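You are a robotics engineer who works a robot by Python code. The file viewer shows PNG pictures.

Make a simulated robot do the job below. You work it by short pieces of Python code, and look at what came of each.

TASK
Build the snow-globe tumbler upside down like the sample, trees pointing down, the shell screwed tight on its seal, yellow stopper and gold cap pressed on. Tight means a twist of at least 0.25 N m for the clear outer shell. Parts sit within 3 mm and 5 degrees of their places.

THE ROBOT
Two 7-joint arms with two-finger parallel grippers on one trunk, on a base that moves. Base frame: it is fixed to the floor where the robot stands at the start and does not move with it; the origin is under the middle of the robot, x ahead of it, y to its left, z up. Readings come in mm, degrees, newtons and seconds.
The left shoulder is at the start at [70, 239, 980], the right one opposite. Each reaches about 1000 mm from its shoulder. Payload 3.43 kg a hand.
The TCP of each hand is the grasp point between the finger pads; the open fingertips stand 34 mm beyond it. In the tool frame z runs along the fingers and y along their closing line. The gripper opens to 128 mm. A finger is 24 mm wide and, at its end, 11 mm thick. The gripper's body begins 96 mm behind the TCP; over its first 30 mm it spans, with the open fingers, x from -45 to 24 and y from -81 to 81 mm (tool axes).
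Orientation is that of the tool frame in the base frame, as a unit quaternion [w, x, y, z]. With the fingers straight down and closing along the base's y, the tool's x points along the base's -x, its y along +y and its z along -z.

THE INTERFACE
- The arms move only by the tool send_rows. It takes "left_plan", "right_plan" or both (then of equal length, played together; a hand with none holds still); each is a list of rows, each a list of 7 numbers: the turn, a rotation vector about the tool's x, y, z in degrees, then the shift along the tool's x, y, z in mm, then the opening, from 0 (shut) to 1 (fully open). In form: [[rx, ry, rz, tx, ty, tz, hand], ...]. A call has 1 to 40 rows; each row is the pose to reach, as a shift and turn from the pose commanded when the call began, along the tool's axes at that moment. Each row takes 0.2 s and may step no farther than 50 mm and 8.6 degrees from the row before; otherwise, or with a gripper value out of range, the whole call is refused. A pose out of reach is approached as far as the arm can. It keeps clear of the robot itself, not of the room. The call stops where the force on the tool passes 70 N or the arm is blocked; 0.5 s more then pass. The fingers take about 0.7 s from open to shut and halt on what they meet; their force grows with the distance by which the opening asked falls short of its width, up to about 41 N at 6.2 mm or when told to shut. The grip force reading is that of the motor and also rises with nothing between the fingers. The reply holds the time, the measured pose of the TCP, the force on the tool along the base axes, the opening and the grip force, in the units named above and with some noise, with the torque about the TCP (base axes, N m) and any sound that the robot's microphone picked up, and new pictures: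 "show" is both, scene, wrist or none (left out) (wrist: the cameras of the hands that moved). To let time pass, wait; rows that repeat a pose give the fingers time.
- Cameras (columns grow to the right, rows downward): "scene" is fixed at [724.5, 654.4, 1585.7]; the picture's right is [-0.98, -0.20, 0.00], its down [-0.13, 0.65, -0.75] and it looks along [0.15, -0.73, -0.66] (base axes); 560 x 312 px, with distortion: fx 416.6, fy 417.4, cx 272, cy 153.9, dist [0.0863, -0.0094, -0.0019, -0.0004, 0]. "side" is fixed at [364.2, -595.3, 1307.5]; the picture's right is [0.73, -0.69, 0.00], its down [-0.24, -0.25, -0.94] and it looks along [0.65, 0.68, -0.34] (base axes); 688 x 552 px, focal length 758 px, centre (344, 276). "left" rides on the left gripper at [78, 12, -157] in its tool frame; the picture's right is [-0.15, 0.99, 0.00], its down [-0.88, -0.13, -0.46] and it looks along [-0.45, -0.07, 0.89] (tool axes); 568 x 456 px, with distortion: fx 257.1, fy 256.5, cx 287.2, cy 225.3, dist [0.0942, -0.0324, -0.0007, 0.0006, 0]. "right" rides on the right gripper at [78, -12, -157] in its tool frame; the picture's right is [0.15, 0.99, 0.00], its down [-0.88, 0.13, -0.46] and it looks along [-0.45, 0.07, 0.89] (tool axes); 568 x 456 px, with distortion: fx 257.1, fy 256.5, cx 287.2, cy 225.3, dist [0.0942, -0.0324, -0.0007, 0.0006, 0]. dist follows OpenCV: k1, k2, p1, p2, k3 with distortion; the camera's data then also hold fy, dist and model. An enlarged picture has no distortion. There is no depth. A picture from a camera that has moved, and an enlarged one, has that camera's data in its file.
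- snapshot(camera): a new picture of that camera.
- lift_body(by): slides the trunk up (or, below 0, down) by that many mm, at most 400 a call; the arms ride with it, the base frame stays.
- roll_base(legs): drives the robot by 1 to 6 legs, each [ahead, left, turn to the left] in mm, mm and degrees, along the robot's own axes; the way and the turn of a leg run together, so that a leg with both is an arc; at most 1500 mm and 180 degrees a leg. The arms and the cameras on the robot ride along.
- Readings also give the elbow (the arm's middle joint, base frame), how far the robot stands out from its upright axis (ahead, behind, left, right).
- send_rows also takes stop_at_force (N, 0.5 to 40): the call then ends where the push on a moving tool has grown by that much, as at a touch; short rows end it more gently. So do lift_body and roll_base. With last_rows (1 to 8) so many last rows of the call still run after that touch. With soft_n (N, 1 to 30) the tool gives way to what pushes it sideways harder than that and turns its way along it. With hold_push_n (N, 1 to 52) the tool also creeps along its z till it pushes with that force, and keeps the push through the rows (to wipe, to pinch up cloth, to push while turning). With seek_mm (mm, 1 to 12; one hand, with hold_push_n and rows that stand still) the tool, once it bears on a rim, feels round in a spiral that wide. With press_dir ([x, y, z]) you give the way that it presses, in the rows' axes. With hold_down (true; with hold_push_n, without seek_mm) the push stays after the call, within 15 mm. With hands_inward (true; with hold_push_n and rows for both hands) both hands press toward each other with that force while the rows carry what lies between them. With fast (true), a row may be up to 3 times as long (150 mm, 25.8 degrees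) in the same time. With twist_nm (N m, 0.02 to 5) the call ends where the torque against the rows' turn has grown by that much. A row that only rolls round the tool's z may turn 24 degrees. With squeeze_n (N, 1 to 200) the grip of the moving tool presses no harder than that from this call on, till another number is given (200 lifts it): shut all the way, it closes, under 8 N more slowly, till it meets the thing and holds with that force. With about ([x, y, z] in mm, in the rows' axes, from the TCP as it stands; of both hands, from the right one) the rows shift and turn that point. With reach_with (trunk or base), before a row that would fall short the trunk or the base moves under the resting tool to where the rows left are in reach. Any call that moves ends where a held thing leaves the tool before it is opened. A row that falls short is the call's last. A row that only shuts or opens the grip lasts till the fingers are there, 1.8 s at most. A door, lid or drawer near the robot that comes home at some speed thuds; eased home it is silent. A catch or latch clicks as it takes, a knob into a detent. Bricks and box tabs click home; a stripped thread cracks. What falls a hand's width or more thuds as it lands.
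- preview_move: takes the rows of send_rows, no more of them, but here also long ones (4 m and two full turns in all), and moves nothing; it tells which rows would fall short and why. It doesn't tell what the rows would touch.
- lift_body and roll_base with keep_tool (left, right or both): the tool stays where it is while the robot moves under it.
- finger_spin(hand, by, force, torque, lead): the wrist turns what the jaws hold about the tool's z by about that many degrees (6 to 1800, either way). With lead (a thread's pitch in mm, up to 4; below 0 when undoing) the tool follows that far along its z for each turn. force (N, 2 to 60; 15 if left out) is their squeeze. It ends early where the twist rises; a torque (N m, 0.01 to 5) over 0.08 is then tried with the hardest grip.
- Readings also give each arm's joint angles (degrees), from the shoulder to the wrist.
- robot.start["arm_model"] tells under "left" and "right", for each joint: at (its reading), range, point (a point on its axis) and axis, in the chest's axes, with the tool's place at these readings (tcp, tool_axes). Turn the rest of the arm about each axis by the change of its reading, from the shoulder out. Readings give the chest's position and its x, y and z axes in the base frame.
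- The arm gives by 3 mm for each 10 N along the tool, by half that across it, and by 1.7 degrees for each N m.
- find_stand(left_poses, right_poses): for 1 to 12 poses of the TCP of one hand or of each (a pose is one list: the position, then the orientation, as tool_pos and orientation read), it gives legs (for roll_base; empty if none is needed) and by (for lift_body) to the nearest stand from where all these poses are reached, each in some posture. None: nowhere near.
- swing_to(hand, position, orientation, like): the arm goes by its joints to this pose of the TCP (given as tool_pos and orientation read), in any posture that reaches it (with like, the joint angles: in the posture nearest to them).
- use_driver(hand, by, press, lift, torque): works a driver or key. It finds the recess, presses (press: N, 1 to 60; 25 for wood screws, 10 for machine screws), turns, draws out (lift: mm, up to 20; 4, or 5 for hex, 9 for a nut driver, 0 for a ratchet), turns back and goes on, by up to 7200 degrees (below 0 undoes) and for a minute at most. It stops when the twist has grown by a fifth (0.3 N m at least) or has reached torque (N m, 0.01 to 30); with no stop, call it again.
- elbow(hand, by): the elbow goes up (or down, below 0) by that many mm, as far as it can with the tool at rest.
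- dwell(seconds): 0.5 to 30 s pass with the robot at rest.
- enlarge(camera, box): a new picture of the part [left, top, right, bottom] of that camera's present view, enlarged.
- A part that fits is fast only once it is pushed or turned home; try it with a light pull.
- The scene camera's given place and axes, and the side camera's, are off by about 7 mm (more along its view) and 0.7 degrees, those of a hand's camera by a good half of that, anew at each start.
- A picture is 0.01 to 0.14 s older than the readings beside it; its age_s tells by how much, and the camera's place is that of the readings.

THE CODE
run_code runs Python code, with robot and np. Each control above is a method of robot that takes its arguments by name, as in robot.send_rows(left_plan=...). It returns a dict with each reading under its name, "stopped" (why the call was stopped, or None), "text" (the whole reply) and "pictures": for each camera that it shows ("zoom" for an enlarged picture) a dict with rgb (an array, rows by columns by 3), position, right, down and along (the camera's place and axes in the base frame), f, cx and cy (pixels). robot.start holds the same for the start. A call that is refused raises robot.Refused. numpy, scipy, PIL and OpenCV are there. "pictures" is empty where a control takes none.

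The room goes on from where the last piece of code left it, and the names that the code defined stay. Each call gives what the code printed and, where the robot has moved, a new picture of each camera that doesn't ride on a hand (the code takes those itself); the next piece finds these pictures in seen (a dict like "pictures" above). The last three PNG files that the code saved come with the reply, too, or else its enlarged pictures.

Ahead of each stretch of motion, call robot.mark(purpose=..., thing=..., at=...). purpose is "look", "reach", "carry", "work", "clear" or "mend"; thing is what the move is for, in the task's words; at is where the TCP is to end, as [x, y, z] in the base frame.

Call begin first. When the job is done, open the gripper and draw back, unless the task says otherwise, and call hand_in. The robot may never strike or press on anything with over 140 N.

Request:
begin()

```text
The code runs in /workdir/runs/start0.
clock: 0.0
left_tool_pos: [566.2, 225.7, 1175.6]
left_orientation: [-0.001, -0.001, 1.0, 0.001]
left_force: [-0.2, -0.1, 0.0]
left_torque: [-0.01, 0.02, -0.02]
left_grip_width: 127.9
left_finger_force: 0.0
left_joint angles: [135.8, 30.3, -98.2, 73.0, 124.7, -115.2, 47.9]
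left_elbow: [342.8, 430.7, 1251.4]
right_tool_pos: [574.9, -177.9, 1153.3]
right_orientation: [-0.001, 0.001, 1.0, 0.0]
right_force: [-0.9, 0.4, -0.9]
right_torque: [-0.03, -0.01, -0.01]
right_grip_width: 128.1
right_finger_force: 0.0
right_joint angles: [129.8, 26.9, -90.5, 74.3, -58.6, 115.2, -125.6]
right_elbow: [375.8, -404.5, 1232.5]
trunk travel left (down, up): [-460.0, 480.0]
robot x, y, heading: [3.0, 0.5, 0.0]
stands out: [633.0, 299.0, 507.0, 478.0]
chest position: [3.6, 0.7, 979.6]
chest axes: [[1.0, 0.0, -0.004], [0.0, 1.0, -0.0002], [0.004, 0.0002, 1.0]]
at 0 s; pictures: scene, side
```

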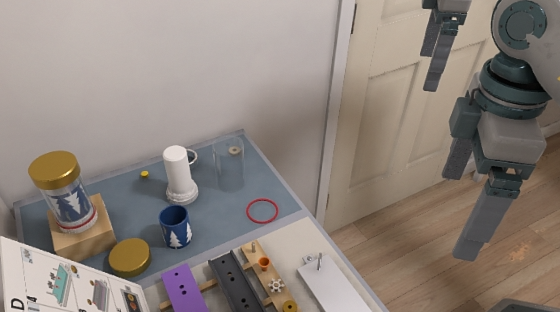

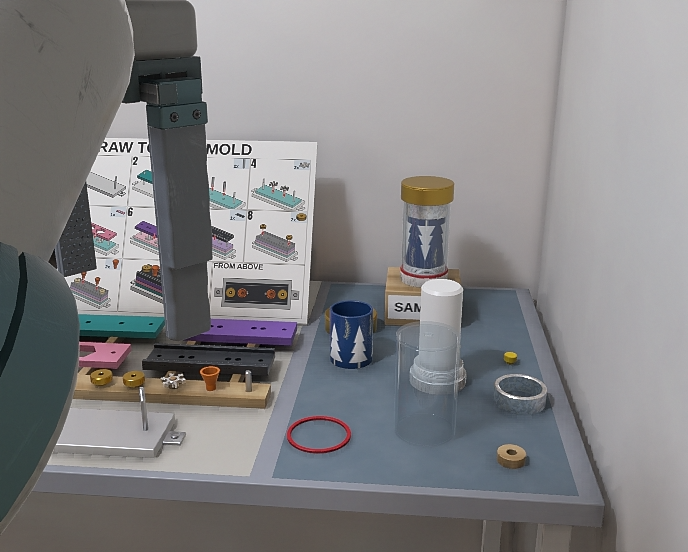

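```python
from PIL import Image
import json
def save(p, name):
    Image.fromarray(p['rgb']).save(name)
print(robot.start.keys())
print(robot.start['arm_model'])
r=robot.enlarge(camera='side', box=[370,160,490,330]); save(r['pictures']['zoom'],'a.png')
print({k:v for k,v in r['pictures']['zoom'].items() if k!='rgb'}, r['pictures']['zoom']['rgb'].shape)
r=robot.enlarge(camera='side', box=[370,260,570,480]); save(r['pictures']['zoom'],'b.png')
r=robot.enlarge(camera='scene', box=[10,120,300,300]); save(r['pictures']['zoom'],'c.png')
```

```text
dict_keys(['stopped', 'text', 'clock', 'left_tool_pos', 'left_orientation', 'left_force', 'left_torque', 'left_grip_width', 'left_finger_force', 'left_joint angles', 'left_elbow', 'right_tool_pos', 'right_orientation', 'right_force', 'right_torque', 'right_grip_width', 'right_finger_force', 'right_joint angles', 'right_elbow', 'trunk travel left (down, up)', 'robot x, y, heading', 'stands out', 'chest position', 'chest axes', 'pictures', 'arm_model'])
{'left': {'at': [135.78, 30.29, -98.23, 73.05, 124.73, -115.16, 47.88], 'range': [[-66.0, 170.0], [-23.0, 147.0], [-147.0, 147.0], [2.0, 144.0], [-164.0, 164.0], [-115.0, 115.0], [-172.0, 172.0]], 'point': [[66.0, 163.1, 0.7], [66.0, 239.3, 0.7], [143.1, 304.1, 80.5], [337.6, 427.4, 275.3], [417.2, 379.1, 338.5], [555.7, 225.6, 436.8], [556.1, 225.6, 381.8]], 'axis': [[0.0, -1.0, -0.0002], [-0.7195, -0.0001, 0.6945], [-0.5997, -0.5043, -0.6214], [0.662, 0.1237, -0.7393], [-0.605, 0.6704, -0.4295], [-0.7408, -0.6718, -0.0051], [-0.007, 0.0001, 1.0]], 'slides': [False, False, False, False, False, False, False], 'tcp': [557.4, 225.6, 200.8], 'tool_axes': [[-1.0, -0.0015, -0.007], [-0.0015, 1.0, -0.0001], [0.007, -0.0001, -1.0]]}, 'right': {'at': [129.84, 26.89, -90.53, 74.31, -58.57, 115.15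, -125.56], 'range': [[-66.0, 170.0], [-23.0, 147.0], [-147.0, 147.0], [2.0, 144.0], [-164.0, 164.0], [-115.0, 115.0], [-172.0, 172.0]], 'point': [[66.0, -163.4, 0.6], [66.0, -239.6, 0.6], [153.8, -297.7, 74.4], [369.9, -404.3, 255.8], [444.6, -347.0, 317.6], [564.4, -178.5, 415.7], [564.8, -178.5, 360.7]], 'axis': [[0.0, -1.0, -0.0002], [0.6438, 0.0001, -0.7652], [0.6825, -0.4523, 0.5741], [-0.6406, 0.0081, 0.7679], [0.5234, 0.7362, 0.4289], [-0.8134, 0.5816, -0.0057], [0.0071, 0.0002, -1.0]], 'slides': [False, False, False, False, False, False, False], 'tcp': [566.1, -178.5, 179.7], 'tool_axes': [[-1.0, 0.0001, -0.0071], [0.0001, 1.0, 0.0002], [0.0071, 0.0002, -1.0]]}}
{'position': array([ 364.2, -595.3, 1307.5]), 'right': array([ 0.726 , -0.6877,  0.    ]), 'down': array([-0.2371, -0.2504, -0.9387]), 'along': array([ 0.6455,  0.6815, -0.3448]), 'f': 2462.3, 'cx': 64.8, 'cy': 376.7, 'age_s': 0.022} (552, 688, 3)
at 0 s; pictures: a.png, b.png, c.png
```

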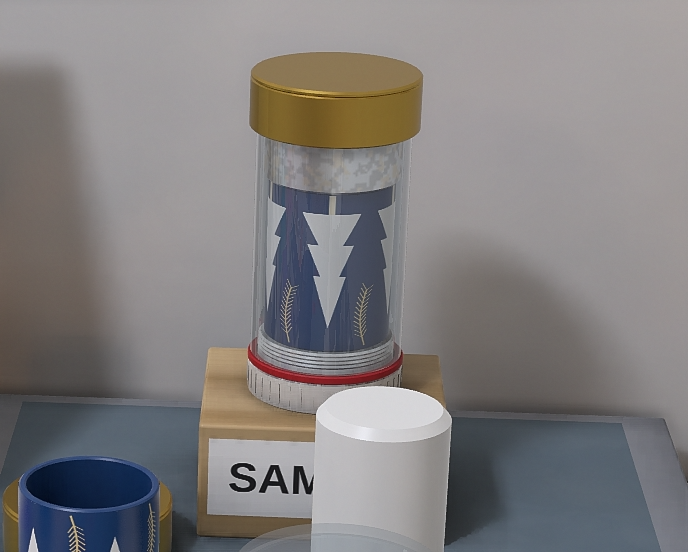

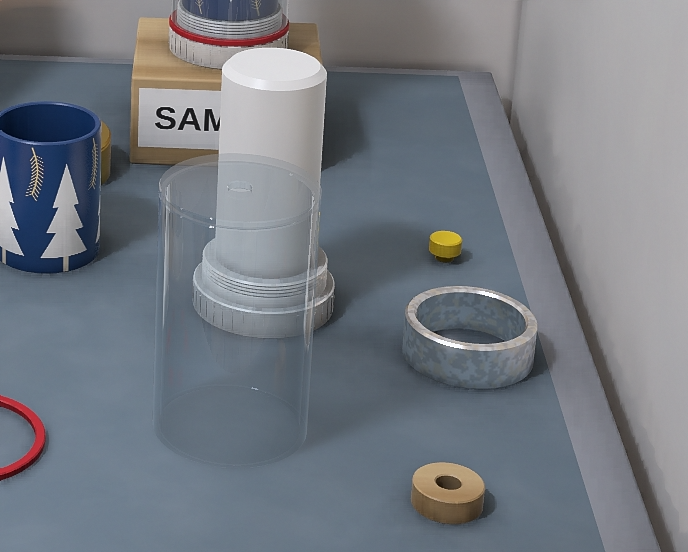

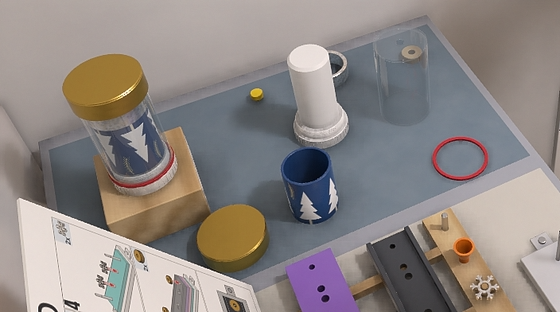

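```python
def zoom(cam, box, name):
    r=robot.enlarge(camera=cam, box=box); p=r['pictures']['zoom']; save(p,name); return p
z1=zoom('side',[390,170,470,240],'a.png')
z2=zoom('side',[390,230,470,300],'b.png')
z3=zoom('side',[480,340,560,420],'c.png')
```

```text
at 0 s; pictures: a.png, b.png, c.png
```

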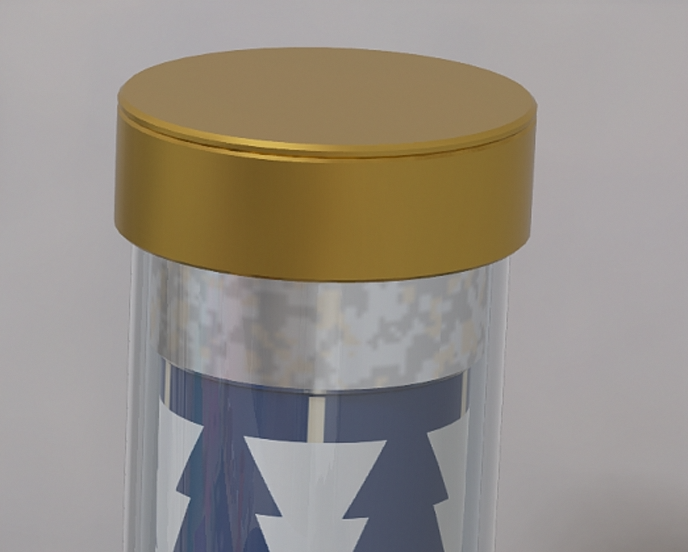

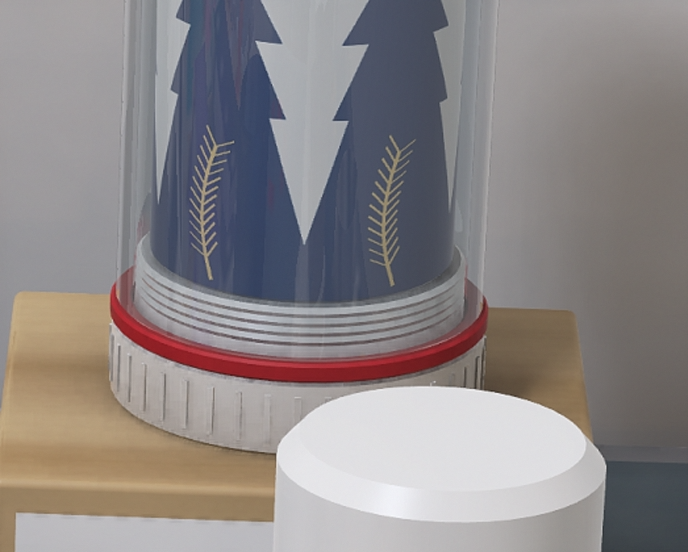

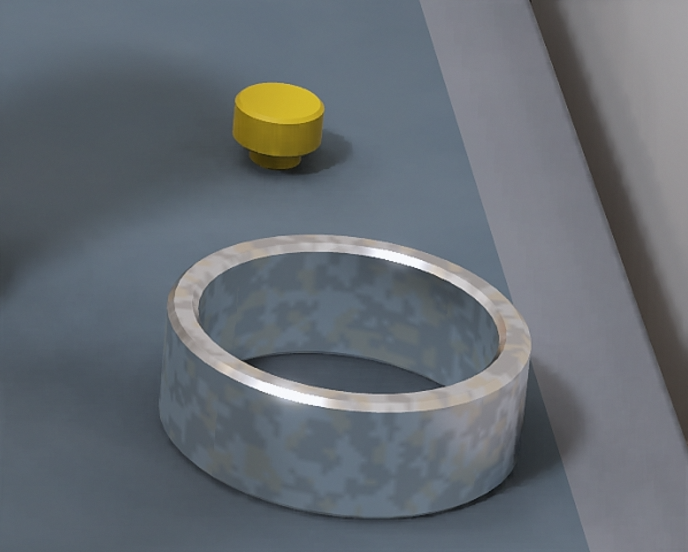

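```python
z4=zoom('side',[385,305,485,405],'a.png')
z5=zoom('side',[305,290,405,380],'b.png')
z6=zoom('side',[275,390,375,470],'c.png')
```

```text
at 0 s; pictures: a.png, b.png, c.png
```

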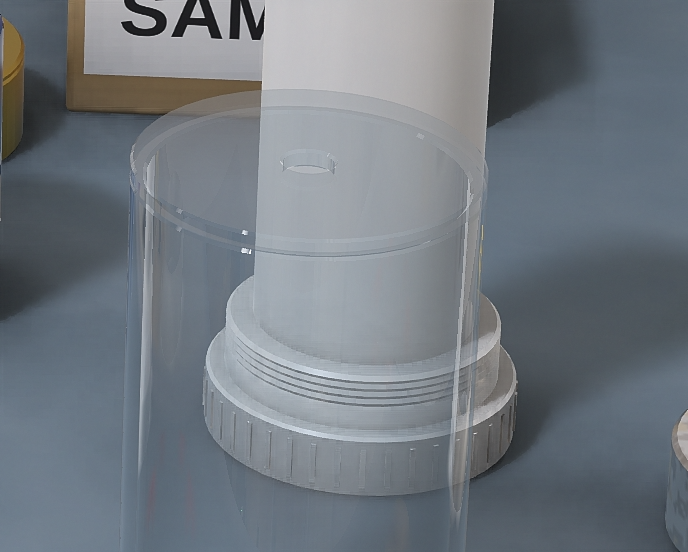

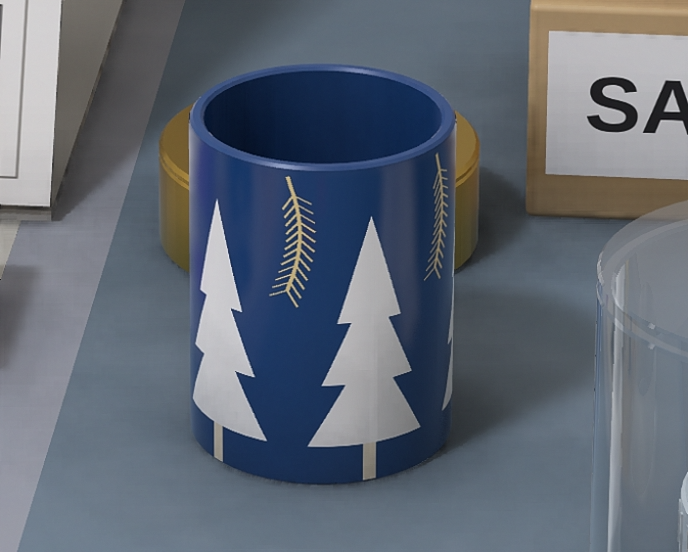

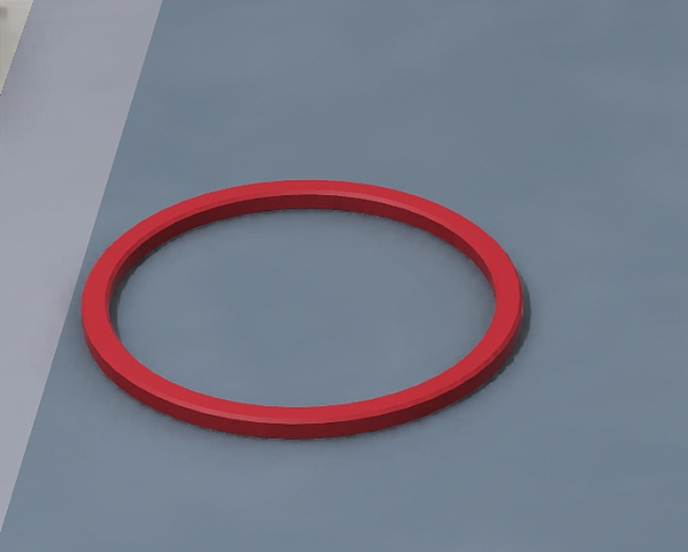

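```python
s1=zoom('scene',[130,135,260,210],'a.png')
s2=zoom('scene',[100,200,230,280],'b.png')
s3=zoom('scene',[10,145,150,245],'c.png')
```

```text
at 0 s; pictures: a.png, b.png, c.png
```

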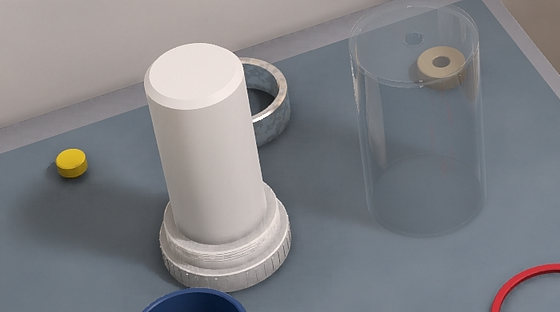

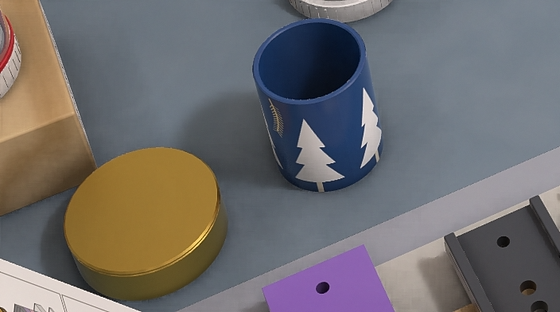

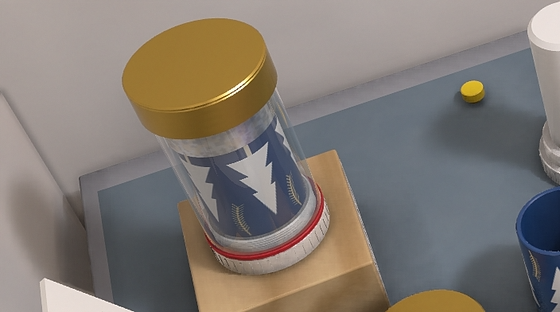

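```python
def ray(p,u,v):
    d=np.array(p['right'])*(u-p['cx'])/p['f']+np.array(p['down'])*(v-p['cy'])/p.get('fy',p['f'])+np.array(p['along'])
    return np.array(p['position'],float), d/np.linalg.norm(d)
def tri(*obs):
    A=np.zeros((3,3));b=np.zeros(3);rs=[]
    for p,u,v in obs:
        o,d=ray(p,u,v);M=np.eye(3)-np.outer(d,d);A+=M;b+=M@o;rs.append((o,M))
    X=np.linalg.solve(A,b)
    return X.round(1),[round(np.linalg.norm(M@(X-o)),1) for o,M in rs]
def onz(p,u,v,z):
    o,d=ray(p,u,v);return o+d*(z-o[2])/d[2]
def proj(p,X):
    X=np.atleast_2d(X)-np.array(p['position']);z=X@np.array(p['along'])
    return np.stack([p['cx']+p['f']*(X@np.array(p['right']))/z,p['cy']+p.get('fy',p['f'])*(X@np.array(p['down']))/z],1)
print({k:v for k,v in s1.items() if k!='rgb'})
print('cup top',tri((z2,441,438),(s1,192,69)))
print('stopper',tri((z3,279,102),(s1,70,158)))
print('shell hole',tri((z4,308,158),(s1,413,38)))
print('sleeve top',tri((z5,322,116),(s2,309,61)))
print('sample cap',tri((z1,327,96),(s3,194,65)))
s4=zoom('scene',[200,120,330,235],'a.png')
z7=zoom('side',[440,400,620,540],'b.png')
s5=zoom('scene',[200,180,420,312],'c.png')
```

```text
{'position': array([ 724.5,  654.4, 1585.7]), 'right': array([-0.9802, -0.1978,  0.    ]), 'down': array([-0.1312,  0.6502, -0.7484]), 'along': array([ 0.148 , -0.7336, -0.6633]), 'f': 1738.0, 'cx': 598.1, 'cy': 78.4, 'age_s': 0.039}
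cup top (array([1090.2,  -12.1,  952.9]), [np.float64(3.1), np.float64(3.1)])
stopper (array([1206.2,  -48.8,  827. ]), [np.float64(3.1), np.float64(3.1)])
shell hole (array([984.2, -78.8, 938.9]), [np.float64(4.2), np.float64(4.2)])
sleeve top (array([1051.6,  119.4,  890.9]), [np.float64(3.8), np.float64(3.8)])
sample cap (array([1252.3,  156.5, 1034.6]), [np.float64(4.2), np.float64(4.2)])
at 0 s; pictures: a.png, b.png, c.png
```

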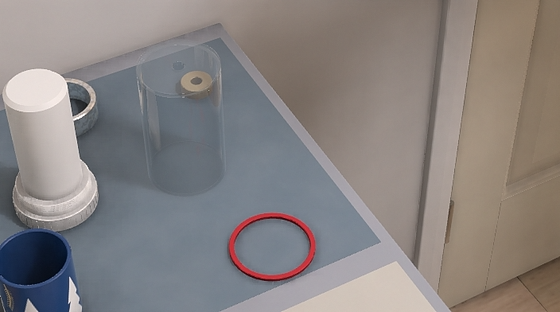

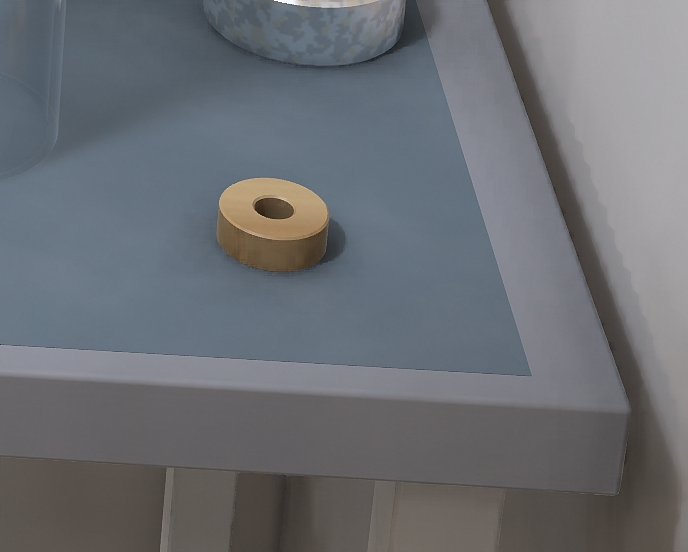

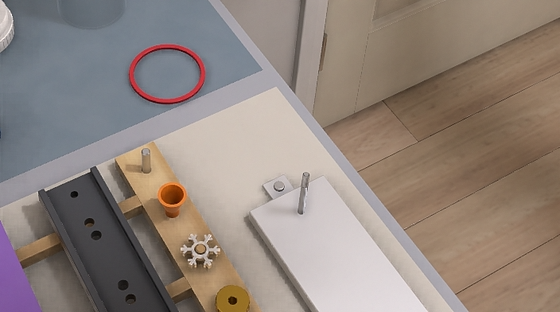

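```python
print('washer',tri((z7,274,207),(s4,196,81)))
print('mat corner FR',tri((z7,530,375),(s4,220,38)))
print('table corner FR',tri((z7,628,409),(s4,220,23)))
print('seal',tri((z6,302,301),(s4,272,244)))
sc=robot.snapshot(camera='scene')['pictures']['scene']; sd=robot.snapshot(camera='side')['pictures']['side']
print({k:v for k,v in sc.items() if k!='rgb'})
print('mat FL',tri((sd,272,478),(s4,380,241)))
for n,(u,v) in dict(br=(527,287),fr=(604,504),fl=(50,473),bl=(322,282),ring=(520,400),wall=(590,430)).items(): print(n,onz(sd,u,v,815).round())
L=robot.snapshot(camera='left')['pictures']['left'];R=robot.snapshot(camera='right')['pictures']['right']
save(L,'a.png');save(R,'b.png')
print({k:v for k,v in L.items() if k!='rgb'})
```

```text
washer (array([1005.3, -189.7,  822.5]), [np.float64(4.1), np.float64(4.1)])
mat corner FR (array([1002.7, -276.9,  811. ]), [np.float64(4.2), np.float64(4.2)])
table corner FR (array([1009.3, -302.9,  810.7]), [np.float64(4.0), np.float64(4.0)])
seal (array([883.6,   1.8, 812.5]), [np.float64(4.0), np.float64(4.0)])
{'position': array([ 724.5,  654.4, 1585.7]), 'right': array([-0.9802, -0.1978,  0.    ]), 'down': array([-0.1312,  0.6502, -0.7484]), 'along': array([ 0.148 , -0.7336, -0.6633]), 'f': 416.6, 'cx': 272.0, 'cy': 153.9, 'fy': 417.4, 'dist': array([ 0.0863, -0.0094, -0.0019, -0.0004,  0.    ]), 'model': 'radial', 'age_s': 0.039}
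mat FL (array([790.2, -24.6, 808. ]), [np.float64(4.3), np.float64(4.3)])
br [1487.  108.  815.]
fr [1011. -304.  815.]
fl [617. 144. 815.]
bl [1235.  383.  815.]
ring [1130. -120.  815.]
wall [1130. -220.  815.]
{'position': array([ 489.7,  237.5, 1331.3]), 'right': array([ 0.1449,  0.9894, -0.001 ]), 'down': array([ 0.881 , -0.1285,  0.4554]), 'along': array([ 0.4505, -0.0669, -0.8903]), 'f': 257.1, 'cx': 287.2, 'cy': 225.3, 'fy': 256.5, 'dist': array([ 0.0942, -0.0324, -0.0007,  0.0006,  0.    ]), 'model': 'radial', 'age_s': 0.041}
at 0 s; pictures: a.png, b.png
```

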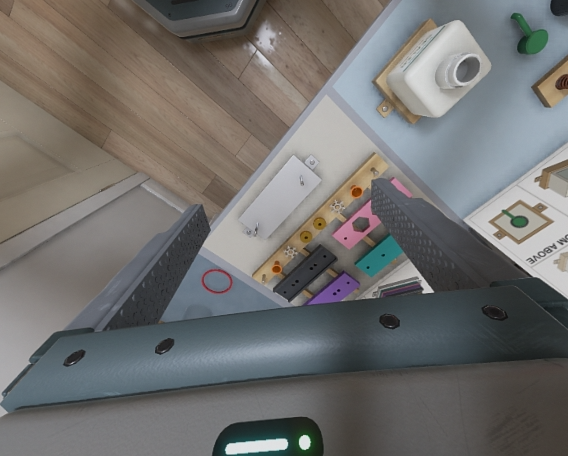

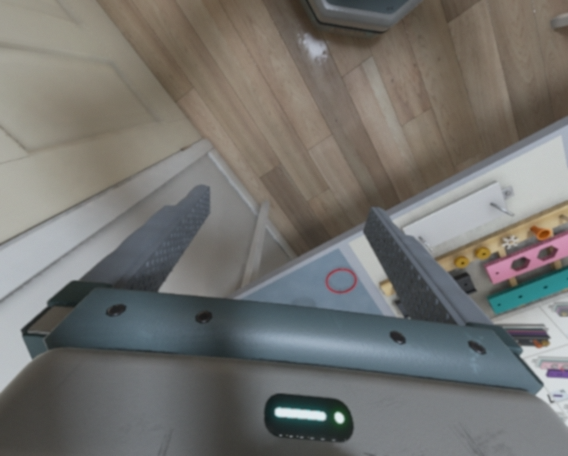

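```python
import cv2
def und(p,u,v):
    if 'dist' not in p: return u,v
    K=np.array([[p['f'],0,p['cx']],[0,p['fy'],p['cy']],[0,0,1]])
    q=cv2.undistortPoints(np.array([[[u,v]]],float),K,np.array(p['dist']),P=K)[0,0];return q[0],q[1]
_ray=ray
def ray(p,u,v):
    u,v=und(p,u,v);return _ray(p,u,v)
th=np.radians(41.0);U=np.array([np.cos(th),np.sin(th),0]);V=np.array([-np.sin(th),np.cos(th),0]);Z=np.array([0,0,1.])
def uv(X): return np.round([X@U,X@V,X[2]],1)
for n,p,u,v,z in [('door b1',sc,332,231,5),('door b2',sc,470,181,5),('base R1',R,212,153,0),('base R2',R,293,257,0),('doorR',R,5,247,0),('base L',L,141,186,0),('L2',L,175,209,0),('baseF',L,183,39,100),('baseF2',L,243,36,100),('baseF3',L,265,0,100),('baseF4',L,135,0,100),('bR',R,315,29,100),('bR2',R,385,32,100),('tabL',L,390,0,812),('tabL2',L,215,222,812),('tabR',R,567,118,812),('tabR2',R,245,290,812)]:
    X=onz(p,u,v,z);print(n,X.round(),uv(X))
print('seal L',onz(L,217,281,814),onz(R,341,280,814))
lz=zoom('left',[170,245,270,325],'a.png');rz=zoom('right',[290,240,390,320],'b.png')
rz2=zoom('right',[100,60,400,300],'c.png')
print(robot.preview_move(left_plan=[[0,0,0,0,0,50,1]]))
```

```text
door b1 [ 691. -613.    5.] [ 119.6 -916.1    5. ]
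door b2 [   18. -1088.     5.] [-700.6 -832.9    5. ]
base R1 [ 818. -519.    0.] [ 276.6 -928.4    0. ]
base R2 [1372.  -26.    0.] [1018.4 -919.2    0. ]
doorR [ 1531. -1643.     0.] [   77.5 -2243.7     0. ]
base L [ 822. -591.    0.] [ 232.8 -985.1    0. ]
L2 [ 973. -464.    0.] [ 429.8 -988.5    0. ]
baseF [ 269. -131.  100.] [ 116.6 -275.4  100. ]
baseF2 [289.  96. 100.] [ 281.2 -117.4  100. ]
baseF3 [202. 198. 100.] [281.9  16.7 100. ]
baseF4 [ 141. -261.  100.] [ -64.8 -289.7  100. ]
bR [ 290. -118.  100.] [ 141.4 -279.1  100. ]
bR2 [264. 139. 100.] [290.9 -68.2 100. ]
tabL [397. 407. 812.] [566.6  46.4 812. ]
tabL2 [721.  40. 812.] [ 570.1 -443.   812. ]
tabR [478. 288. 812.] [549.9 -96.7 812. ]
tabR2 [ 945. -230.  812.] [ 562.3 -793.8  812. ]
seal L [882.06021352   1.05948133 814.        ] [878.18132403  -2.8122808  814.        ]
{'stopped': None, 'text': 'every row is in reach', 'every row is in reach': '', 'pictures': {}}
at 0 s; pictures: scene, side, a.png, b.png, c.png
```

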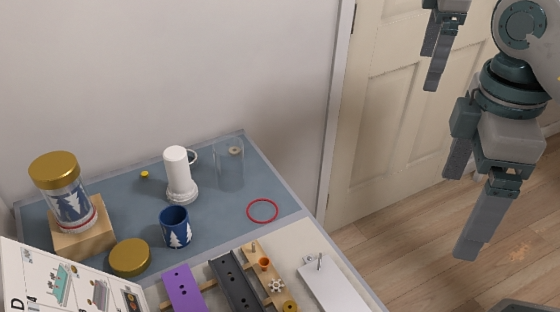

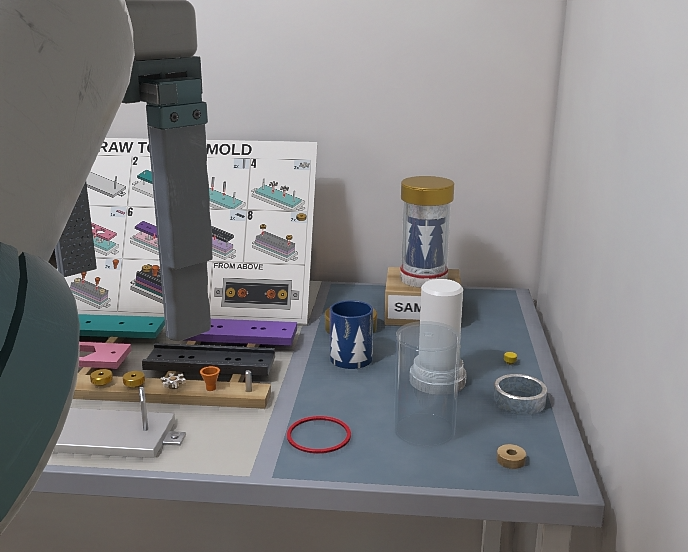

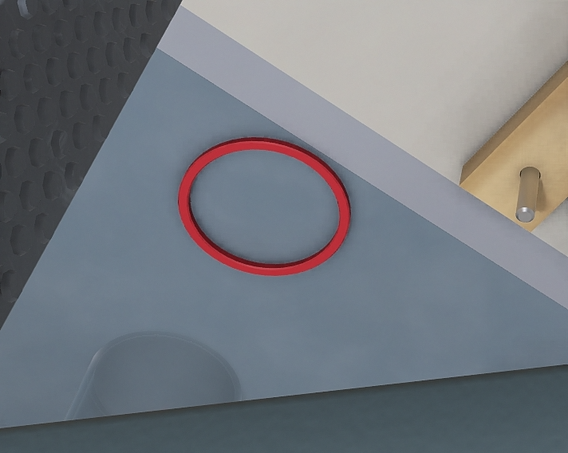

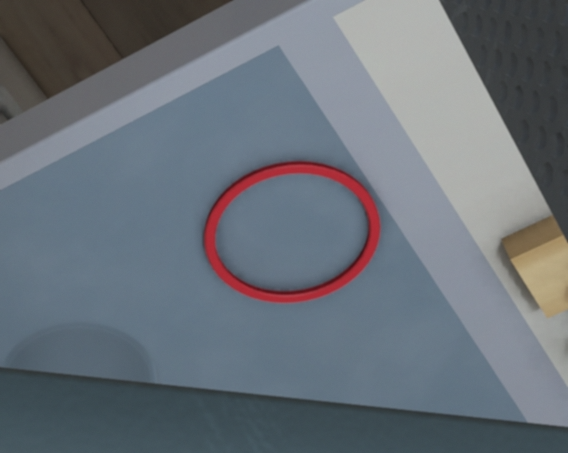

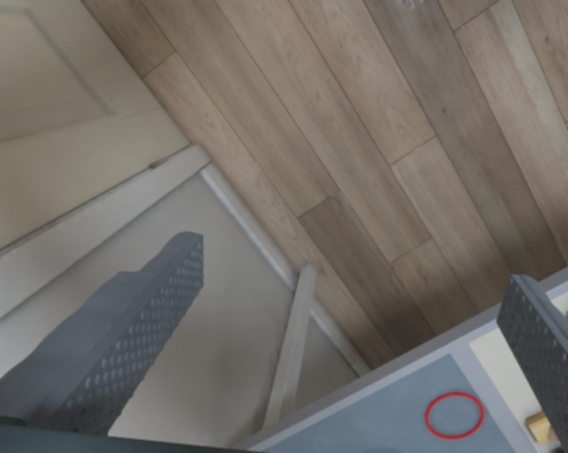

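```python
from scipy.optimize import least_squares
from scipy import ndimage as ndi
from scipy.spatial.transform import Rotation as Rot, Slerp
from PIL import ImageDraw
np.set_printoptions(precision=2,suppress=True,linewidth=150)
def circ(c,r,n=180,ax=None):
    t=np.linspace(0,2*np.pi,n,endpoint=False)
    if ax is None: a,b=np.array([1.,0,0]),np.array([0,1.,0])
    else:
        ax=np.array(ax)/np.linalg.norm(ax);a=np.cross([0,1.,0],ax) if abs(ax[1])<.9 else np.cross([1.,0,0],ax);a/=np.linalg.norm(a);b=np.cross(ax,a)
    return np.array(c)+r*(np.outer(np.cos(t),a)+np.outer(np.sin(t),b))
def cdist(p,c,r,pts,ax=None):
    q=proj(p,circ(c,r,720,ax));pts=np.array(pts,float)
    d=np.linalg.norm(pts[:,None]-q[None],axis=2);i=d.argmin(1)
    t=q[(i+1)%720]-q[i-1];n=np.stack([t[:,1],-t[:,0]],1);n/=np.linalg.norm(n,axis=1)[:,None]
    return ((pts-q[i])*n).sum(1)
def overlay(p,cs,name,s=2,crop=None):
    im=Image.fromarray(p['rgb']).resize((p['rgb'].shape[1]*s,p['rgb'].shape[0]*s),Image.BICUBIC);d=ImageDraw.Draw(im)
    for cc in cs:
        q=proj(p,circ(cc[0],cc[1],90,cc[2] if len(cc)>2 else None))
        for x,y in (q+0.0)*s: d.ellipse([x-1,y-1,x+1,y+1],fill=(0,255,0))
    if crop: im=im.crop([c*s for c in crop])
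    im.save(name)
def fitc(p,pts,z,c0,r0):
    s=least_squares(lambda x:cdist(p,[x[0],x[1],z],x[2],pts),[c0[0],c0[1],r0],diff_step=1e-5);return s.x,np.abs(s.fun).max()
def fitz(p,pts,c,z0,r0):
    s=least_squares(lambda x:cdist(p,[c[0],c[1],x[0]],x[1],pts),[z0,r0],diff_step=1e-5);return s.x,np.abs(s.fun).max()
T=812
def fitobj(circles,c0):
    # circles: (pic, pts, z0, r0); the first lies on the table
    def f(x):
        out=[]
        for i,(p,pts,z0,r0) in enumerate(circles):
            z=z0 if i==0 else x[2+2*i]
            out.append(cdist(p,[x[0],x[1],z],x[3+2*i],pts))
        return np.concatenate(out)
    x0=list(c0)+[v for c in circles for v in c[2:]]
    s=least_squares(f,x0,diff_step=1e-5);print('c',s.x[:2],'h,d',[(round(s.x[2+2*i]-T,1),round(2*s.x[3+2*i],1)) for i in range(len(circles))],np.abs(s.fun).max().round(1));return s.x
print('cup');xc=fitobj([(z4,[(203,408),(260,475),(360,495),(450,481),(514,420)],T,38),(z4,[(205,362),(517,375),(360,441),(260,420),(460,424)],T+14,38),(z4,[(226,310),(501,322),(360,377),(450,361),(270,357)],T+29,33),(z2,[(277,458),(606,474),(440,521),(350,508),(540,510)],T+138,27),(z2,[(295,432),(587,447),(440,387),(440,491)],T+141,24)],(1090,-12))
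print('sleeve');xs=fitobj([(z5,[(194,425),(240,470),(320,484),(400,472),(447,430)],T,31),(z5,[(190,118),(456,120),(322,65),(322,172)],T+78,31),(z5,[(204,117),(442,118),(322,71),(322,162)],T+78,28)],(1052,119))
print('ring');xr=fitobj([(z3,[(160,415),(250,497),(360,518),(460,502),(515,455)],T,33),(z3,[(167,305),(531,345),(330,235),(380,412),(250,385)],T+22,33),(z3,[(199,308),(500,340),(330,251),(375,393)],T+22,28)],(1120,-120))
print('stopper');xp=fitobj([(z3,[(250,158),(276,169),(300,161)],T,5),(z3,[(233,135),(278,156),(321,141)],T+5,9),(z3,[(235,102),(325,107),(278,83),(282,125)],T+13,9)],(1206,-49))
print('seal');xe=fitobj([(z6,[(83,325),(170,415),(300,439),(440,410),(522,320)],T,38),(z6,[(82,310),(523,305),(302,180),(300,423)],T+4,38),(z6,[(107,305),(497,303),(302,194),(300,407)],T+4,34)],(884,2))
z8=zoom('side',[360,310,500,452],'a.png')
z9=zoom('side',[385,170,475,300],'b.png')
```

```text
cup
c [1097.67   -8.38] h,d [(np.float64(-2247.9), np.float64(77.4)), (np.float64(14.6), np.float64(76.8)), (np.float64(29.4), np.float64(67.4)), (np.float64(136.4), np.float64(54.6)), (np.float64(140.3), np.float64(48.3))] 5.0
sleeve
c [1056.97  120.53] h,d [(np.float64(9174.9), np.float64(60.2)), (np.float64(79.4), np.float64(62.0)), (np.float64(79.8), np.float64(55.1))] 1.9
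ring
c [1129.72 -119.29] h,d [(np.float64(-9113.5), np.float64(65.6)), (np.float64(22.8), np.float64(67.2)), (np.float64(23.0), np.float64(55.2))] 3.1
stopper
c [ 748.37 -347.1 ] h,d [(np.float64(-5.3), np.float64(1108.2)), (np.float64(-104.1), np.float64(1554.7)), (np.float64(277.6), np.float64(8.4))] 12.0
seal
c [886.51  -0.16] h,d [(np.float64(-21661.9), np.float64(76.8)), (np.float64(3.6), np.float64(77.5)), (np.float64(3.6), np.float64(68.4))] 1.9
at 0 s; pictures: a.png, b.png
```

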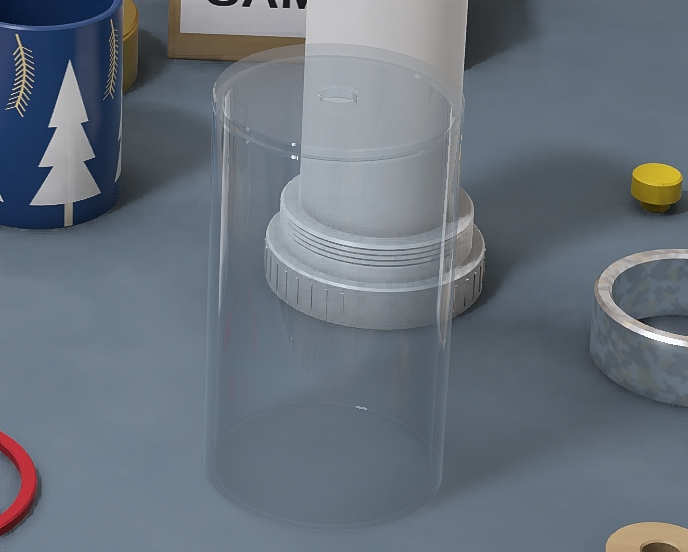

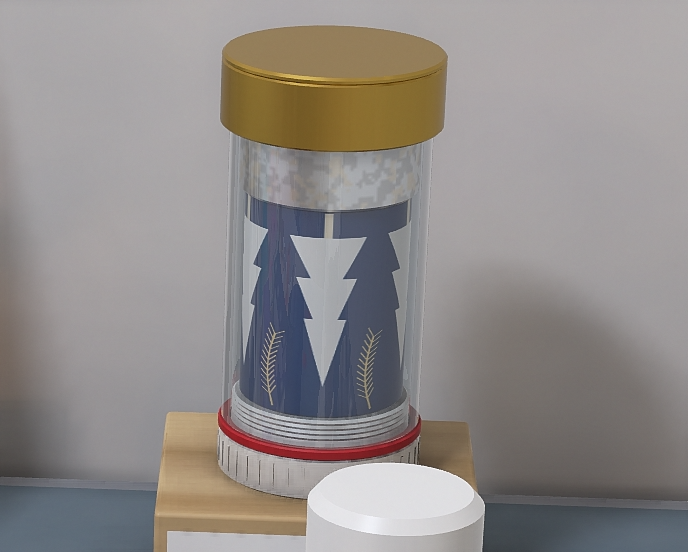

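```python
def fitobj(circles,c0,base=None):
    def f(x):
        out=[]
        for i,(p,pts,z0,r0) in enumerate(circles):
            z=z0 if i==0 else z0+x[2+2*i]
            out.append(cdist(p,[c0[0]+x[0],c0[1]+x[1],z],r0+x[3+2*i],pts))
        return np.concatenate(out+[[x[2]]])
    x0=np.array(list(c0)+[v for c in circles for v in c[2:]],float)
    def jac(x):
        f0=f(x);return np.stack([(f(x+0.05*e)-f0)/0.05 for e in np.eye(len(x))],1)
    s=least_squares(f,np.zeros(len(x0)),jac=jac);x=s.x+x0;b=circles[0][2] if base is None else base
    print('c',x[:2],'h,d',[(round(float(x[2+2*i]-b),1),round(float(2*x[3+2*i]),1)) for i in range(len(circles))],np.abs(s.fun).max().round(1));return x
print('stopper');xp=fitobj([(z3,[(250,158),(276,169),(300,161)],T,5),(z3,[(233,135),(278,156),(321,141)],T+5,9),(z3,[(235,102),(325,107),(278,83),(282,125)],T+13,9)],onz(z3,275,158,T)[:2])
print('shell');xh=fitobj([(z8,[(205,465),(250,512),(325,530),(400,517),(441,470),(325,403)],T,37),(z8,[(212,95),(464,103),(338,43),(338,152),(270,140)],T+130,37),(z4,[(280,157),(335,159),(307,149),(308,167)],T+130,5)],onz(z8,323,466,T)[:2])
print('sample');xm=fitobj([(z9,[(222,54),(447,58),(335,26),(335,83)],1031,40),(z9,[(220,120),(444,124),(332,151),(270,145)],1005,40),(z9,[(244,183),(330,210),(417,187)],985,33),(z9,[(233,388),(320,419),(409,392)],905,33),(z9,[(218,420),(320,462),(421,425)],890,38),(z9,[(218,455),(260,487),(305,498)],875,38)],onz(z9,335,55,1031)[:2],base=1031)
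print('cap');xk=fitobj([(s2,[(78,265),(105,295),(140,300),(190,282),(227,228)],T,40),(s2,[(65,225),(220,195),(150,148),(135,273),(90,170),(200,245)],T+26,40)],onz(s2,143,209,T+26)[:2])
print('stopper scene');fitobj([(s1,[(56,160),(86,156),(70,149),(71,169)],T+15,9)],onz(s1,70,158,T+15)[:2])
for n,x in dict(cup=xc,sleeve=xs,ring=xr,stopper=xp,seal=xe,shell=xh,sample=xm,cap=xk).items(): print(n,x[:2],uv(np.array([x[0],x[1],0])))
print('poster',uv(tri((sd,318,141),(sc,0,237))[0]),uv(onz(sd,310,325,T)))
```

```text
stopper
c [1215.54  -45.2 ] h,d [(0.0, 10.3), (4.9, 18.1), (12.6, 18.7)] 1.5
shell
c [989.41 -78.09] h,d [(0.0, 74.1), (126.9, 75.7), (128.2, 11.2)] 2.4
sample
c [1274.69  172.21] h,d [(0.0, 84.4), (-26.5, 84.2), (-51.4, 65.6), (-133.3, 68.1), (-148.5, 79.8), (-162.9, 79.0)] 2.8
cap
c [1123.28  197.62] h,d [(0.0, 81.7), (25.2, 83.4)] 3.0
stopper scene
c [1202.03  -45.13] h,d [(0.0, 18.4)] 0.1
cup [1097.67   -8.38] [ 822.9 -726.5    0. ]
sleeve [1056.97  120.53] [ 876.8 -602.5    0. ]
ring [1129.72 -119.29] [ 774.4 -831.2    0. ]
stopper [1215.54  -45.2 ] [ 887.7 -831.6    0. ]
seal [886.51  -0.16] [ 669.  -581.7    0. ]
shell [989.41 -78.09] [ 695.5 -708.     0. ]
sample [1274.69  172.21] [1075.  -706.3    0. ]
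cap [1123.28  197.62] [ 977.4 -587.8    0. ]
poster [1129.5 -520.5 1080.6] [ 993.7 -525.3  812. ]
at 0 s; pictures: none, as the robot has not moved
```

```python
AM=robot.start['arm_model']
def fk(h,q):
    m=AM[h];R=np.eye(3);t=np.zeros(3);P=[];A=[]
    for i in range(7):
        p=np.array(m['point'][i]);a=np.array(m['axis'][i]);a=a/np.linalg.norm(a)
        P.append(R@p+t);A.append(R@a)
        Ri=Rot.from_rotvec(a*np.radians(q[i]-m['at'][i])).as_matrix()
        t=t+R@(p-Ri@p);R=R@Ri
    return R@np.array(m['tcp'])+t, R@np.array(m['tool_axes']).T, np.array(P), np.array(A)
def Rz(d): return Rot.from_euler('z',d,degrees=True).as_matrix()
def ik(h,p,R,q0,ch,q2=None):
    cp,cR=ch;pl=cR.T@(p-cp);Rl=cR.T@R;rg=np.array(AM[h]['range']);q0=np.clip(q0,rg[:,0]+.01,rg[:,1]-.01)
    def f(q):
        a,B,P,A=fk(h,q)
        return np.concatenate([a-pl,300*Rot.from_matrix(B@Rl.T).as_rotvec(),0.02*(q-q0),[0 if q2 is None else 0.2*(q[1]-q2)]])
    s=least_squares(f,q0,bounds=(rg[:,0],rg[:,1]));a,B,P,A=fk(h,s.x)
    return s.x,np.linalg.norm(s.fun[:6]),cR@P[3]+cp,cR@P[5]+cp
def W(u,v,z): return u*U+v*V+z*Z
D0=np.diag([-1.,1,-1])
def down(yaw): return Rz(yaw)@D0
def fwd(head,pitch,roll=0):
    # fingers along heading (base deg), pitched down; camera on top
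    h=np.radians(head);b=np.radians(pitch);z=np.array([np.cos(h)*np.cos(b),np.sin(h)*np.cos(b),-np.sin(b)]);x=np.array([np.cos(h)*np.sin(b),np.sin(h)*np.sin(b),np.cos(b)])
    return np.stack([x,np.cross(z,x),z],1)@Rz(roll)
for h in('left','right'):
    a,B,P,A=fk(h,np.zeros(7));print(h,a,B,P,A,sep='\n')
ch=(W(255,-350,1250),Rz(-14))
print(ch[0])
q=np.array([60,50,-60,70,124,-90,48.])
for n,p,R in [('seal',W(669,-580,847),down(-30)),('cup',W(818,-724,1000),down(-49)),('cuplow',W(818,-724,862),down(-49)),('hand',W(780,-560,1130),down(-49)),('ring',W(770,-829,850),down(-49)),('shell',W(695,-706,940),down(-49)),('shellup',W(818,-724,1095),down(-49)),('stop',W(883,-829,850),down(-49)),('cap',W(980,-590,850),down(-49))]:
  for q2 in(30,60):
    qq,e,el,wr=ik('left',p,R,q,ch,q2);print(n,qq.round(),round(e,1),uv(el))
q=np.array([20,10,0,70,0,30,0.])
for n,p,R in [('ready',W(600,-530,1000),fwd(28,30)),('sleeve',W(875,-600,870),fwd(28,30)),('up',W(800,-570,1050),fwd(28,30)),('flip',W(780,-560,1080),fwd(28,-30,180)),('collar',W(805,-720,840),fwd(28,30))]:
  for q2 in(0,20):
    qq,e,el,wr=ik('right',p,R,q,ch,q2);print(n,qq.round(),round(e,1),uv(el),uv(wr))
```

```text
left
[   69.96   239.52 -1000.24]
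[[-1. -0.  0.]
 [-0.  1.  0.]
 [-0.  0. -1.]]
[[  66.    163.1     0.7 ]
 [  65.99  239.3     0.73]
 [  66.45  239.33 -127.77]
 [ 100.34  239.4  -427.49]
 [  68.1   239.42 -535.31]
 [  68.99  239.44 -764.23]
 [  69.21  239.47 -819.23]]
[[ 0. -1. -0.]
 [ 1.  0.  0.]
 [-0. -0.  1.]
 [ 0. -1. -0.]
 [-0. -0.  1.]
 [ 0. -1. -0.]
 [-0. -0.  1.]]
right
[   70.04  -239.37 -1000.48]
[[-1. -0.  0.]
 [-0.  1.  0.]
 [-0.  0. -1.]]
[[  66.   -163.4     0.6 ]
 [  66.01 -239.6     0.57]
 [  66.49 -239.5  -128.  ]
 [ 100.25 -239.42 -427.71]
 [  68.08 -239.46 -535.63]
 [  69.06 -239.39 -764.47]
 [  69.29 -239.37 -819.47]]
[[ 0. -1. -0.]
 [-1. -0. -0.]
 [ 0.  0. -1.]
 [ 0. -1. -0.]
 [ 0.  0. -1.]
 [ 0. -1. -0.]
 [ 0.  0. -1.]]
[ 422.07  -96.85 1250.  ]
seal [  31.   37.  -45.  129.   54. -115.   49.] 0.0 [ 802.2 -295.3  958.2]
seal [ 63.  48. -88. 129.  65. -88.  65.] 0.1 [ 890.7 -326.  1110.8]
cup [  63.   34.  -50.   96.   69. -115.   14.] 0.0 [ 864.3 -415.9 1104.4]
cup [ 87.  42. -88.  96.  88. -90.  19.] 0.1 [ 898.5 -395.3 1235.5]
cuplow [  50.   32.  -49.   92.   56. -105.    7.] 0.0 [ 833.1 -393.6 1027.2]
cuplow [ 74.  40. -89.  92.  78. -81.  17.] 0.1 [ 886.9 -397.8 1156.1]
hand [  79.   56.  -55.  123.   99. -115.   33.] 0.1 [ 916.8 -288.1 1218.9]
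hand [  89.   59.  -69.  123.  101. -107.   31.] 0.0 [ 918.4 -270.4 1259.2]
ring [ 74.  24. -89.  75.  78. -81.  16.] 0.0 [ 832.3 -501.5 1143.2]
ring [ 75.  24. -90.  75.  78. -81.  16.] 0.3 [ 833.  -501.9 1146.5]
shell [  58.   32.  -58.  111.   69. -111.   33.] 0.0 [ 843.9 -423.  1066. ]
shell [ 80.  37. -89. 111.  81. -88.  39.] 0.2 [ 883.5 -425.3 1190. ]
shellup [  78.   37.  -58.   95.   82. -115.   19.] 0.0 [ 885.  -422.6 1193. ]
shellup [ 96.  41. -88.  95.  96. -96.  19.] 0.1 [ 896.2 -397.2 1291.5]
stop [ 76.  25. -89.  57.  82. -79.  -3.] 0.1 [ 835.8 -500.9 1153.7]
stop [ 76.  25. -90.  57.  83. -79.  -2.] 0.3 [ 836.4 -501.  1156.1]
cap [  34.   33.  -10.   85.   37. -115.  -29.] 0.0 [ 809.5 -321.8  970.2]
cap [ 68.  57. -82.  85.  79. -78.  -7.] 0.0 [ 908.7 -267.6 1159.6]
ready [ -28.  -23.  -31.  141. -164.   70.  -43.] 96.5 [ 158.6 -310.8  893.4] [ 349.5 -548.7 1039.5]
ready [ -28.  -23.  -31.  141. -164.   70.  -43.] 96.5 [ 158.6 -310.8  893.4] [ 349.5 -548.7 1039.5]
sleeve [  83.  -23. -126.   78. -164.   51.  110.] 10.2 [ 470.9 -741.8 1184.3] [ 680.8 -553.7  997.4]
sleeve [  83.  -23. -126.   78. -164.   51.  110.] 10.2 [ 470.9 -741.8 1184.3] [ 680.8 -553.7  997.4]
up [  75.  -10.  -91.  107.   18.  -80. -102.] 0.1 [ 416.9 -806.9 1143.2] [ 600.8 -524.2 1168. ]
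up [  74.  -10.  -91.  107.   18.  -81. -104.] 0.2 [ 415.5 -805.5 1135.7] [ 600.7 -524.3 1168. ]
flip [ 29.  -7. -77.  96.  92.  41. -83.] 0.1 [ 287.5 -664.2  885.8] [ 580.9 -514.   961.9]
flip [ 37.  -6. -86.  96.  99.  51. -81.] 0.2 [ 308.7 -710.   917.1] [ 580.8 -514.1  961.9]
collar [  42.    2.  -69.   86. -164.   48.   32.] 36.7 [ 282.  -776.   941.9] [ 612.  -709.6  974.4]
collar [  43.    2.  -70.   86. -164.   48.   34.] 36.7 [ 283.3 -781.2  946.8] [ 612.5 -709.2  975.3]
at 0 s; pictures: none, as the robot has not moved
```

```python
def swivel(h,q):
    a,B,P,A=fk(h,q);s,e,w=P[1],P[3],P[5];n=(w-s)/np.linalg.norm(w-s);d=-Z+n*n[2];d/=np.linalg.norm(d);o=np.cross(n,d)*(1 if h=='left' else -1)
    return np.degrees(np.arctan2((e-s)@o,(e-s)@d))
def ik(h,p,R,q0,ch,sw=None):
    cp,cR=ch;pl=cR.T@(p-cp);Rl=cR.T@R;rg=np.array(AM[h]['range']);q0=np.clip(q0,rg[:,0]+.01,rg[:,1]-.01)
    def f(q):
        a,B,P,A=fk(h,q)
        return np.concatenate([a-pl,300*Rot.from_matrix(B@Rl.T).as_rotvec(),0.02*(q-q0),[0 if sw is None else 0.2*(swivel(h,q)-sw)]])
    s=least_squares(f,q0,bounds=(rg[:,0],rg[:,1]),max_nfev=40);a,B,P,A=fk(h,s.x)
    return s.x,np.linalg.norm(s.fun[:6]),cR@P[3]+cp,cR@P[5]+cp
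def sim(h,q,way,ch,sw=None,n=6):
    p0=None
    for nm,p,R in way:
        worst=0
        if p0 is None: q,e,el,wr=ik(h,p,R,q,ch,sw)
        else:
            rv=Rot.from_matrix(R@R0.T).as_rotvec()
            for t in np.arange(1,n+1)/n:
                q,e,el,wr=ik(h,p0+(p-p0)*t,Rot.from_rotvec(rv*t).as_matrix()@R0,q,ch,sw);worst=max(worst,e)
        print(nm,q.round(),round(e,1),round(worst,1),'sw',round(swivel(h,q)),'el',uv(el),'wr',uv(wr));p0,R0=p,R
    return q
def about(head,deg): return Rot.from_rotvec(np.radians(deg)*np.array([np.cos(np.radians(head)),np.sin(np.radians(head)),0])).as_matrix()
print(swivel('left',AM['left']['at']),swivel('right',AM['right']['at']))
for sgn in(1,-1):
  for sw in(25,50):
    print('---',sgn,sw)
    R0=fwd(24,33,180)
    way=[('ready',W(700,-545,1020),R0),('sleeve',W(875,-600,872),R0),('up',W(850,-590,1000),R0),('half',W(810,-575,1080),about(24,90*sgn)@R0),('flip',W(780,-560,1080),about(24,180*sgn)@R0),('back',W(680,-620,1020),fwd(20,10)),('collar',W(805,-720,840),fwd(20,25))]
    sim('right',np.array([20,10,0,70,0,-30,0.]),way,ch,sw,4)
```

```text
98.16976365887206 94.9241319523432
--- 1 25
ready [  30.  -14.  -70.  123.  -10. -100.   35.] 0.0 0 sw 24 el [ 332.3 -639.4  904.9] wr [ 510.7 -487.1 1148.5]
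sleeve [ 33. -19. -66.  78.  -9. -60.  39.] 0.0 0.0 sw 25 el [ 367.2 -630.6  929. ] wr [ 685.7 -542.1 1000.5]
up [ 38. -22. -62.  93.  -5. -79.  34.] 0.0 0.0 sw 25 el [ 392.  -642.2  955.3] wr [ 660.7 -532.1 1128.5]
half [ 33.  -6. -55. 105.  31. -36.  89.] 0.0 0.0 sw 25 el [ 299.1 -700.5  906.6] wr [ 583.1 -640.1 1080. ]
flip [ 25. -10. -74.  93.  82.  41. 101.] 0.0 0.1 sw 25 el [ 287.3 -631.3  876.2] wr [ 590.7 -502.2  951.5]
back [ 23.   0. -70. 126. 152.  71.  41.] 0.0 0.0 sw 25 el [ 225.7 -673.4  862.6] wr [ 463.  -536.7 1061. ]
collar [ 26.  -6. -59.  86. 164.  48.  38.] 5.8 5.8 sw 23 el [ 273.5 -667.2  879.8] wr [ 605.7 -638.2  936.1]
--- 1 50
ready [  49.  -10.  -82.  123.    2. -102.   59.] 0.0 0 sw 49 el [ 364.6 -742.3  981.4] wr [ 510.7 -487.1 1148.5]
sleeve [ 47. -16. -83.  78.  -1. -62.  59.] 0.0 0.0 sw 50 el [ 388.8 -702.7  979.9] wr [ 685.7 -542.1 1000.5]
up [ 54. -16. -76.  93.   7. -79.  54.] 0.0 0.0 sw 50 el [ 407.3 -727.9 1019.7] wr [ 660.7 -532.1 1128.5]
half [ 48.   1. -72. 105.  10. -28. 127.] 0.0 0.0 sw 49 el [ 303.1 -797.1  973.7] wr [ 583.1 -640.1 1080. ]
flip [ 41.  -8. -91.  93.  97.  60. 101.] 0.0 0.5 sw 50 el [ 327.7 -713.9  932. ] wr [ 590.7 -502.2  951.5]
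back [ 42.   4. -86. 126. 154.  82.  63.] 0.0 0.0 sw 50 el [ 265.3 -781.2  936.4] wr [ 463.  -536.7 1061. ]
collar [ 31.  -3. -65.  86. 164.  50.  47.] 6.4 6.4 sw 32 el [ 275.4 -701.3  894.1] wr [ 605.2 -638.3  935. ]
--- -1 25
ready [  30.  -14.  -70.  123.  -10. -100.   35.] 0.0 0 sw 24 el [ 332.3 -639.4  904.9] wr [ 510.7 -487.1 1148.5]
sleeve [ 33. -19. -66.  78.  -9. -60.  39.] 0.0 0.0 sw 25 el [ 367.2 -630.6  929. ] wr [ 685.7 -542.1 1000.5]
up [ 38. -22. -62.  93.  -5. -79.  34.] 0.0 0.0 sw 25 el [ 392.  -642.2  955.3] wr [ 660.7 -532.1 1128.5]
half [  48.  -23.  -89.   91.  -43. -100.  -17.] 22.3 22.6 sw 51 el [ 422.4 -662.5  997.9] wr [ 639.1 -414.1 1073.7]
flip [ 25. -10. -74.  93. -98. -41. -79.] 0.0 6.2 sw 25 el [ 287.7 -632.5  876.7] wr [ 590.7 -502.2  951.5]
back [  23.    0.  -70.  126.  -28.  -71. -139.] 0.0 0.0 sw 25 el [ 225.7 -673.4  862.6] wr [ 463.  -536.8 1061. ]
collar [  28.   -5.  -60.   87.  -14.  -49. -141.] 0.0 0.0 sw 25 el [ 273.6 -677.9  883.6] wr [ 605.3 -643.4  939.8]
--- -1 50
ready [  49.  -10.  -82.  123.    2. -102.   59.] 0.0 0 sw 49 el [ 364.6 -742.3  981.4] wr [ 510.7 -487.1 1148.5]
sleeve [ 47. -16. -83.  78.  -1. -62.  59.] 0.0 0.0 sw 50 el [ 388.8 -702.7  979.9] wr [ 685.7 -542.1 1000.5]
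up [ 54. -16. -76.  93.   7. -79.  54.] 0.0 0.0 sw 50 el [ 407.3 -727.9 1019.7] wr [ 660.7 -532.1 1128.5]
half [  49.  -23.  -90.   91.  -42. -101.  -16.] 22.3 22.6 sw 53 el [ 424.6 -665.6 1002.4] wr [ 639.2 -414.2 1074. ]
flip [ 41.  -8. -91.  93. -82. -61. -79.] 0.0 6.0 sw 50 el [ 328.5 -714.9  933.1] wr [ 590.7 -502.2  951.5]
back [  42.    4.  -86.  126.  -26.  -82. -117.] 0.0 0.0 sw 50 el [ 265.3 -781.2  936.5] wr [ 463.  -536.8 1061. ]
collar [  42.    0.  -79.   87.  -12.  -53. -118.] 0.0 0.0 sw 50 el [ 288.9 -762.8  936.5] wr [ 605.3 -643.4  939.8]
at 0 s; pictures: none, as the robot has not moved
```

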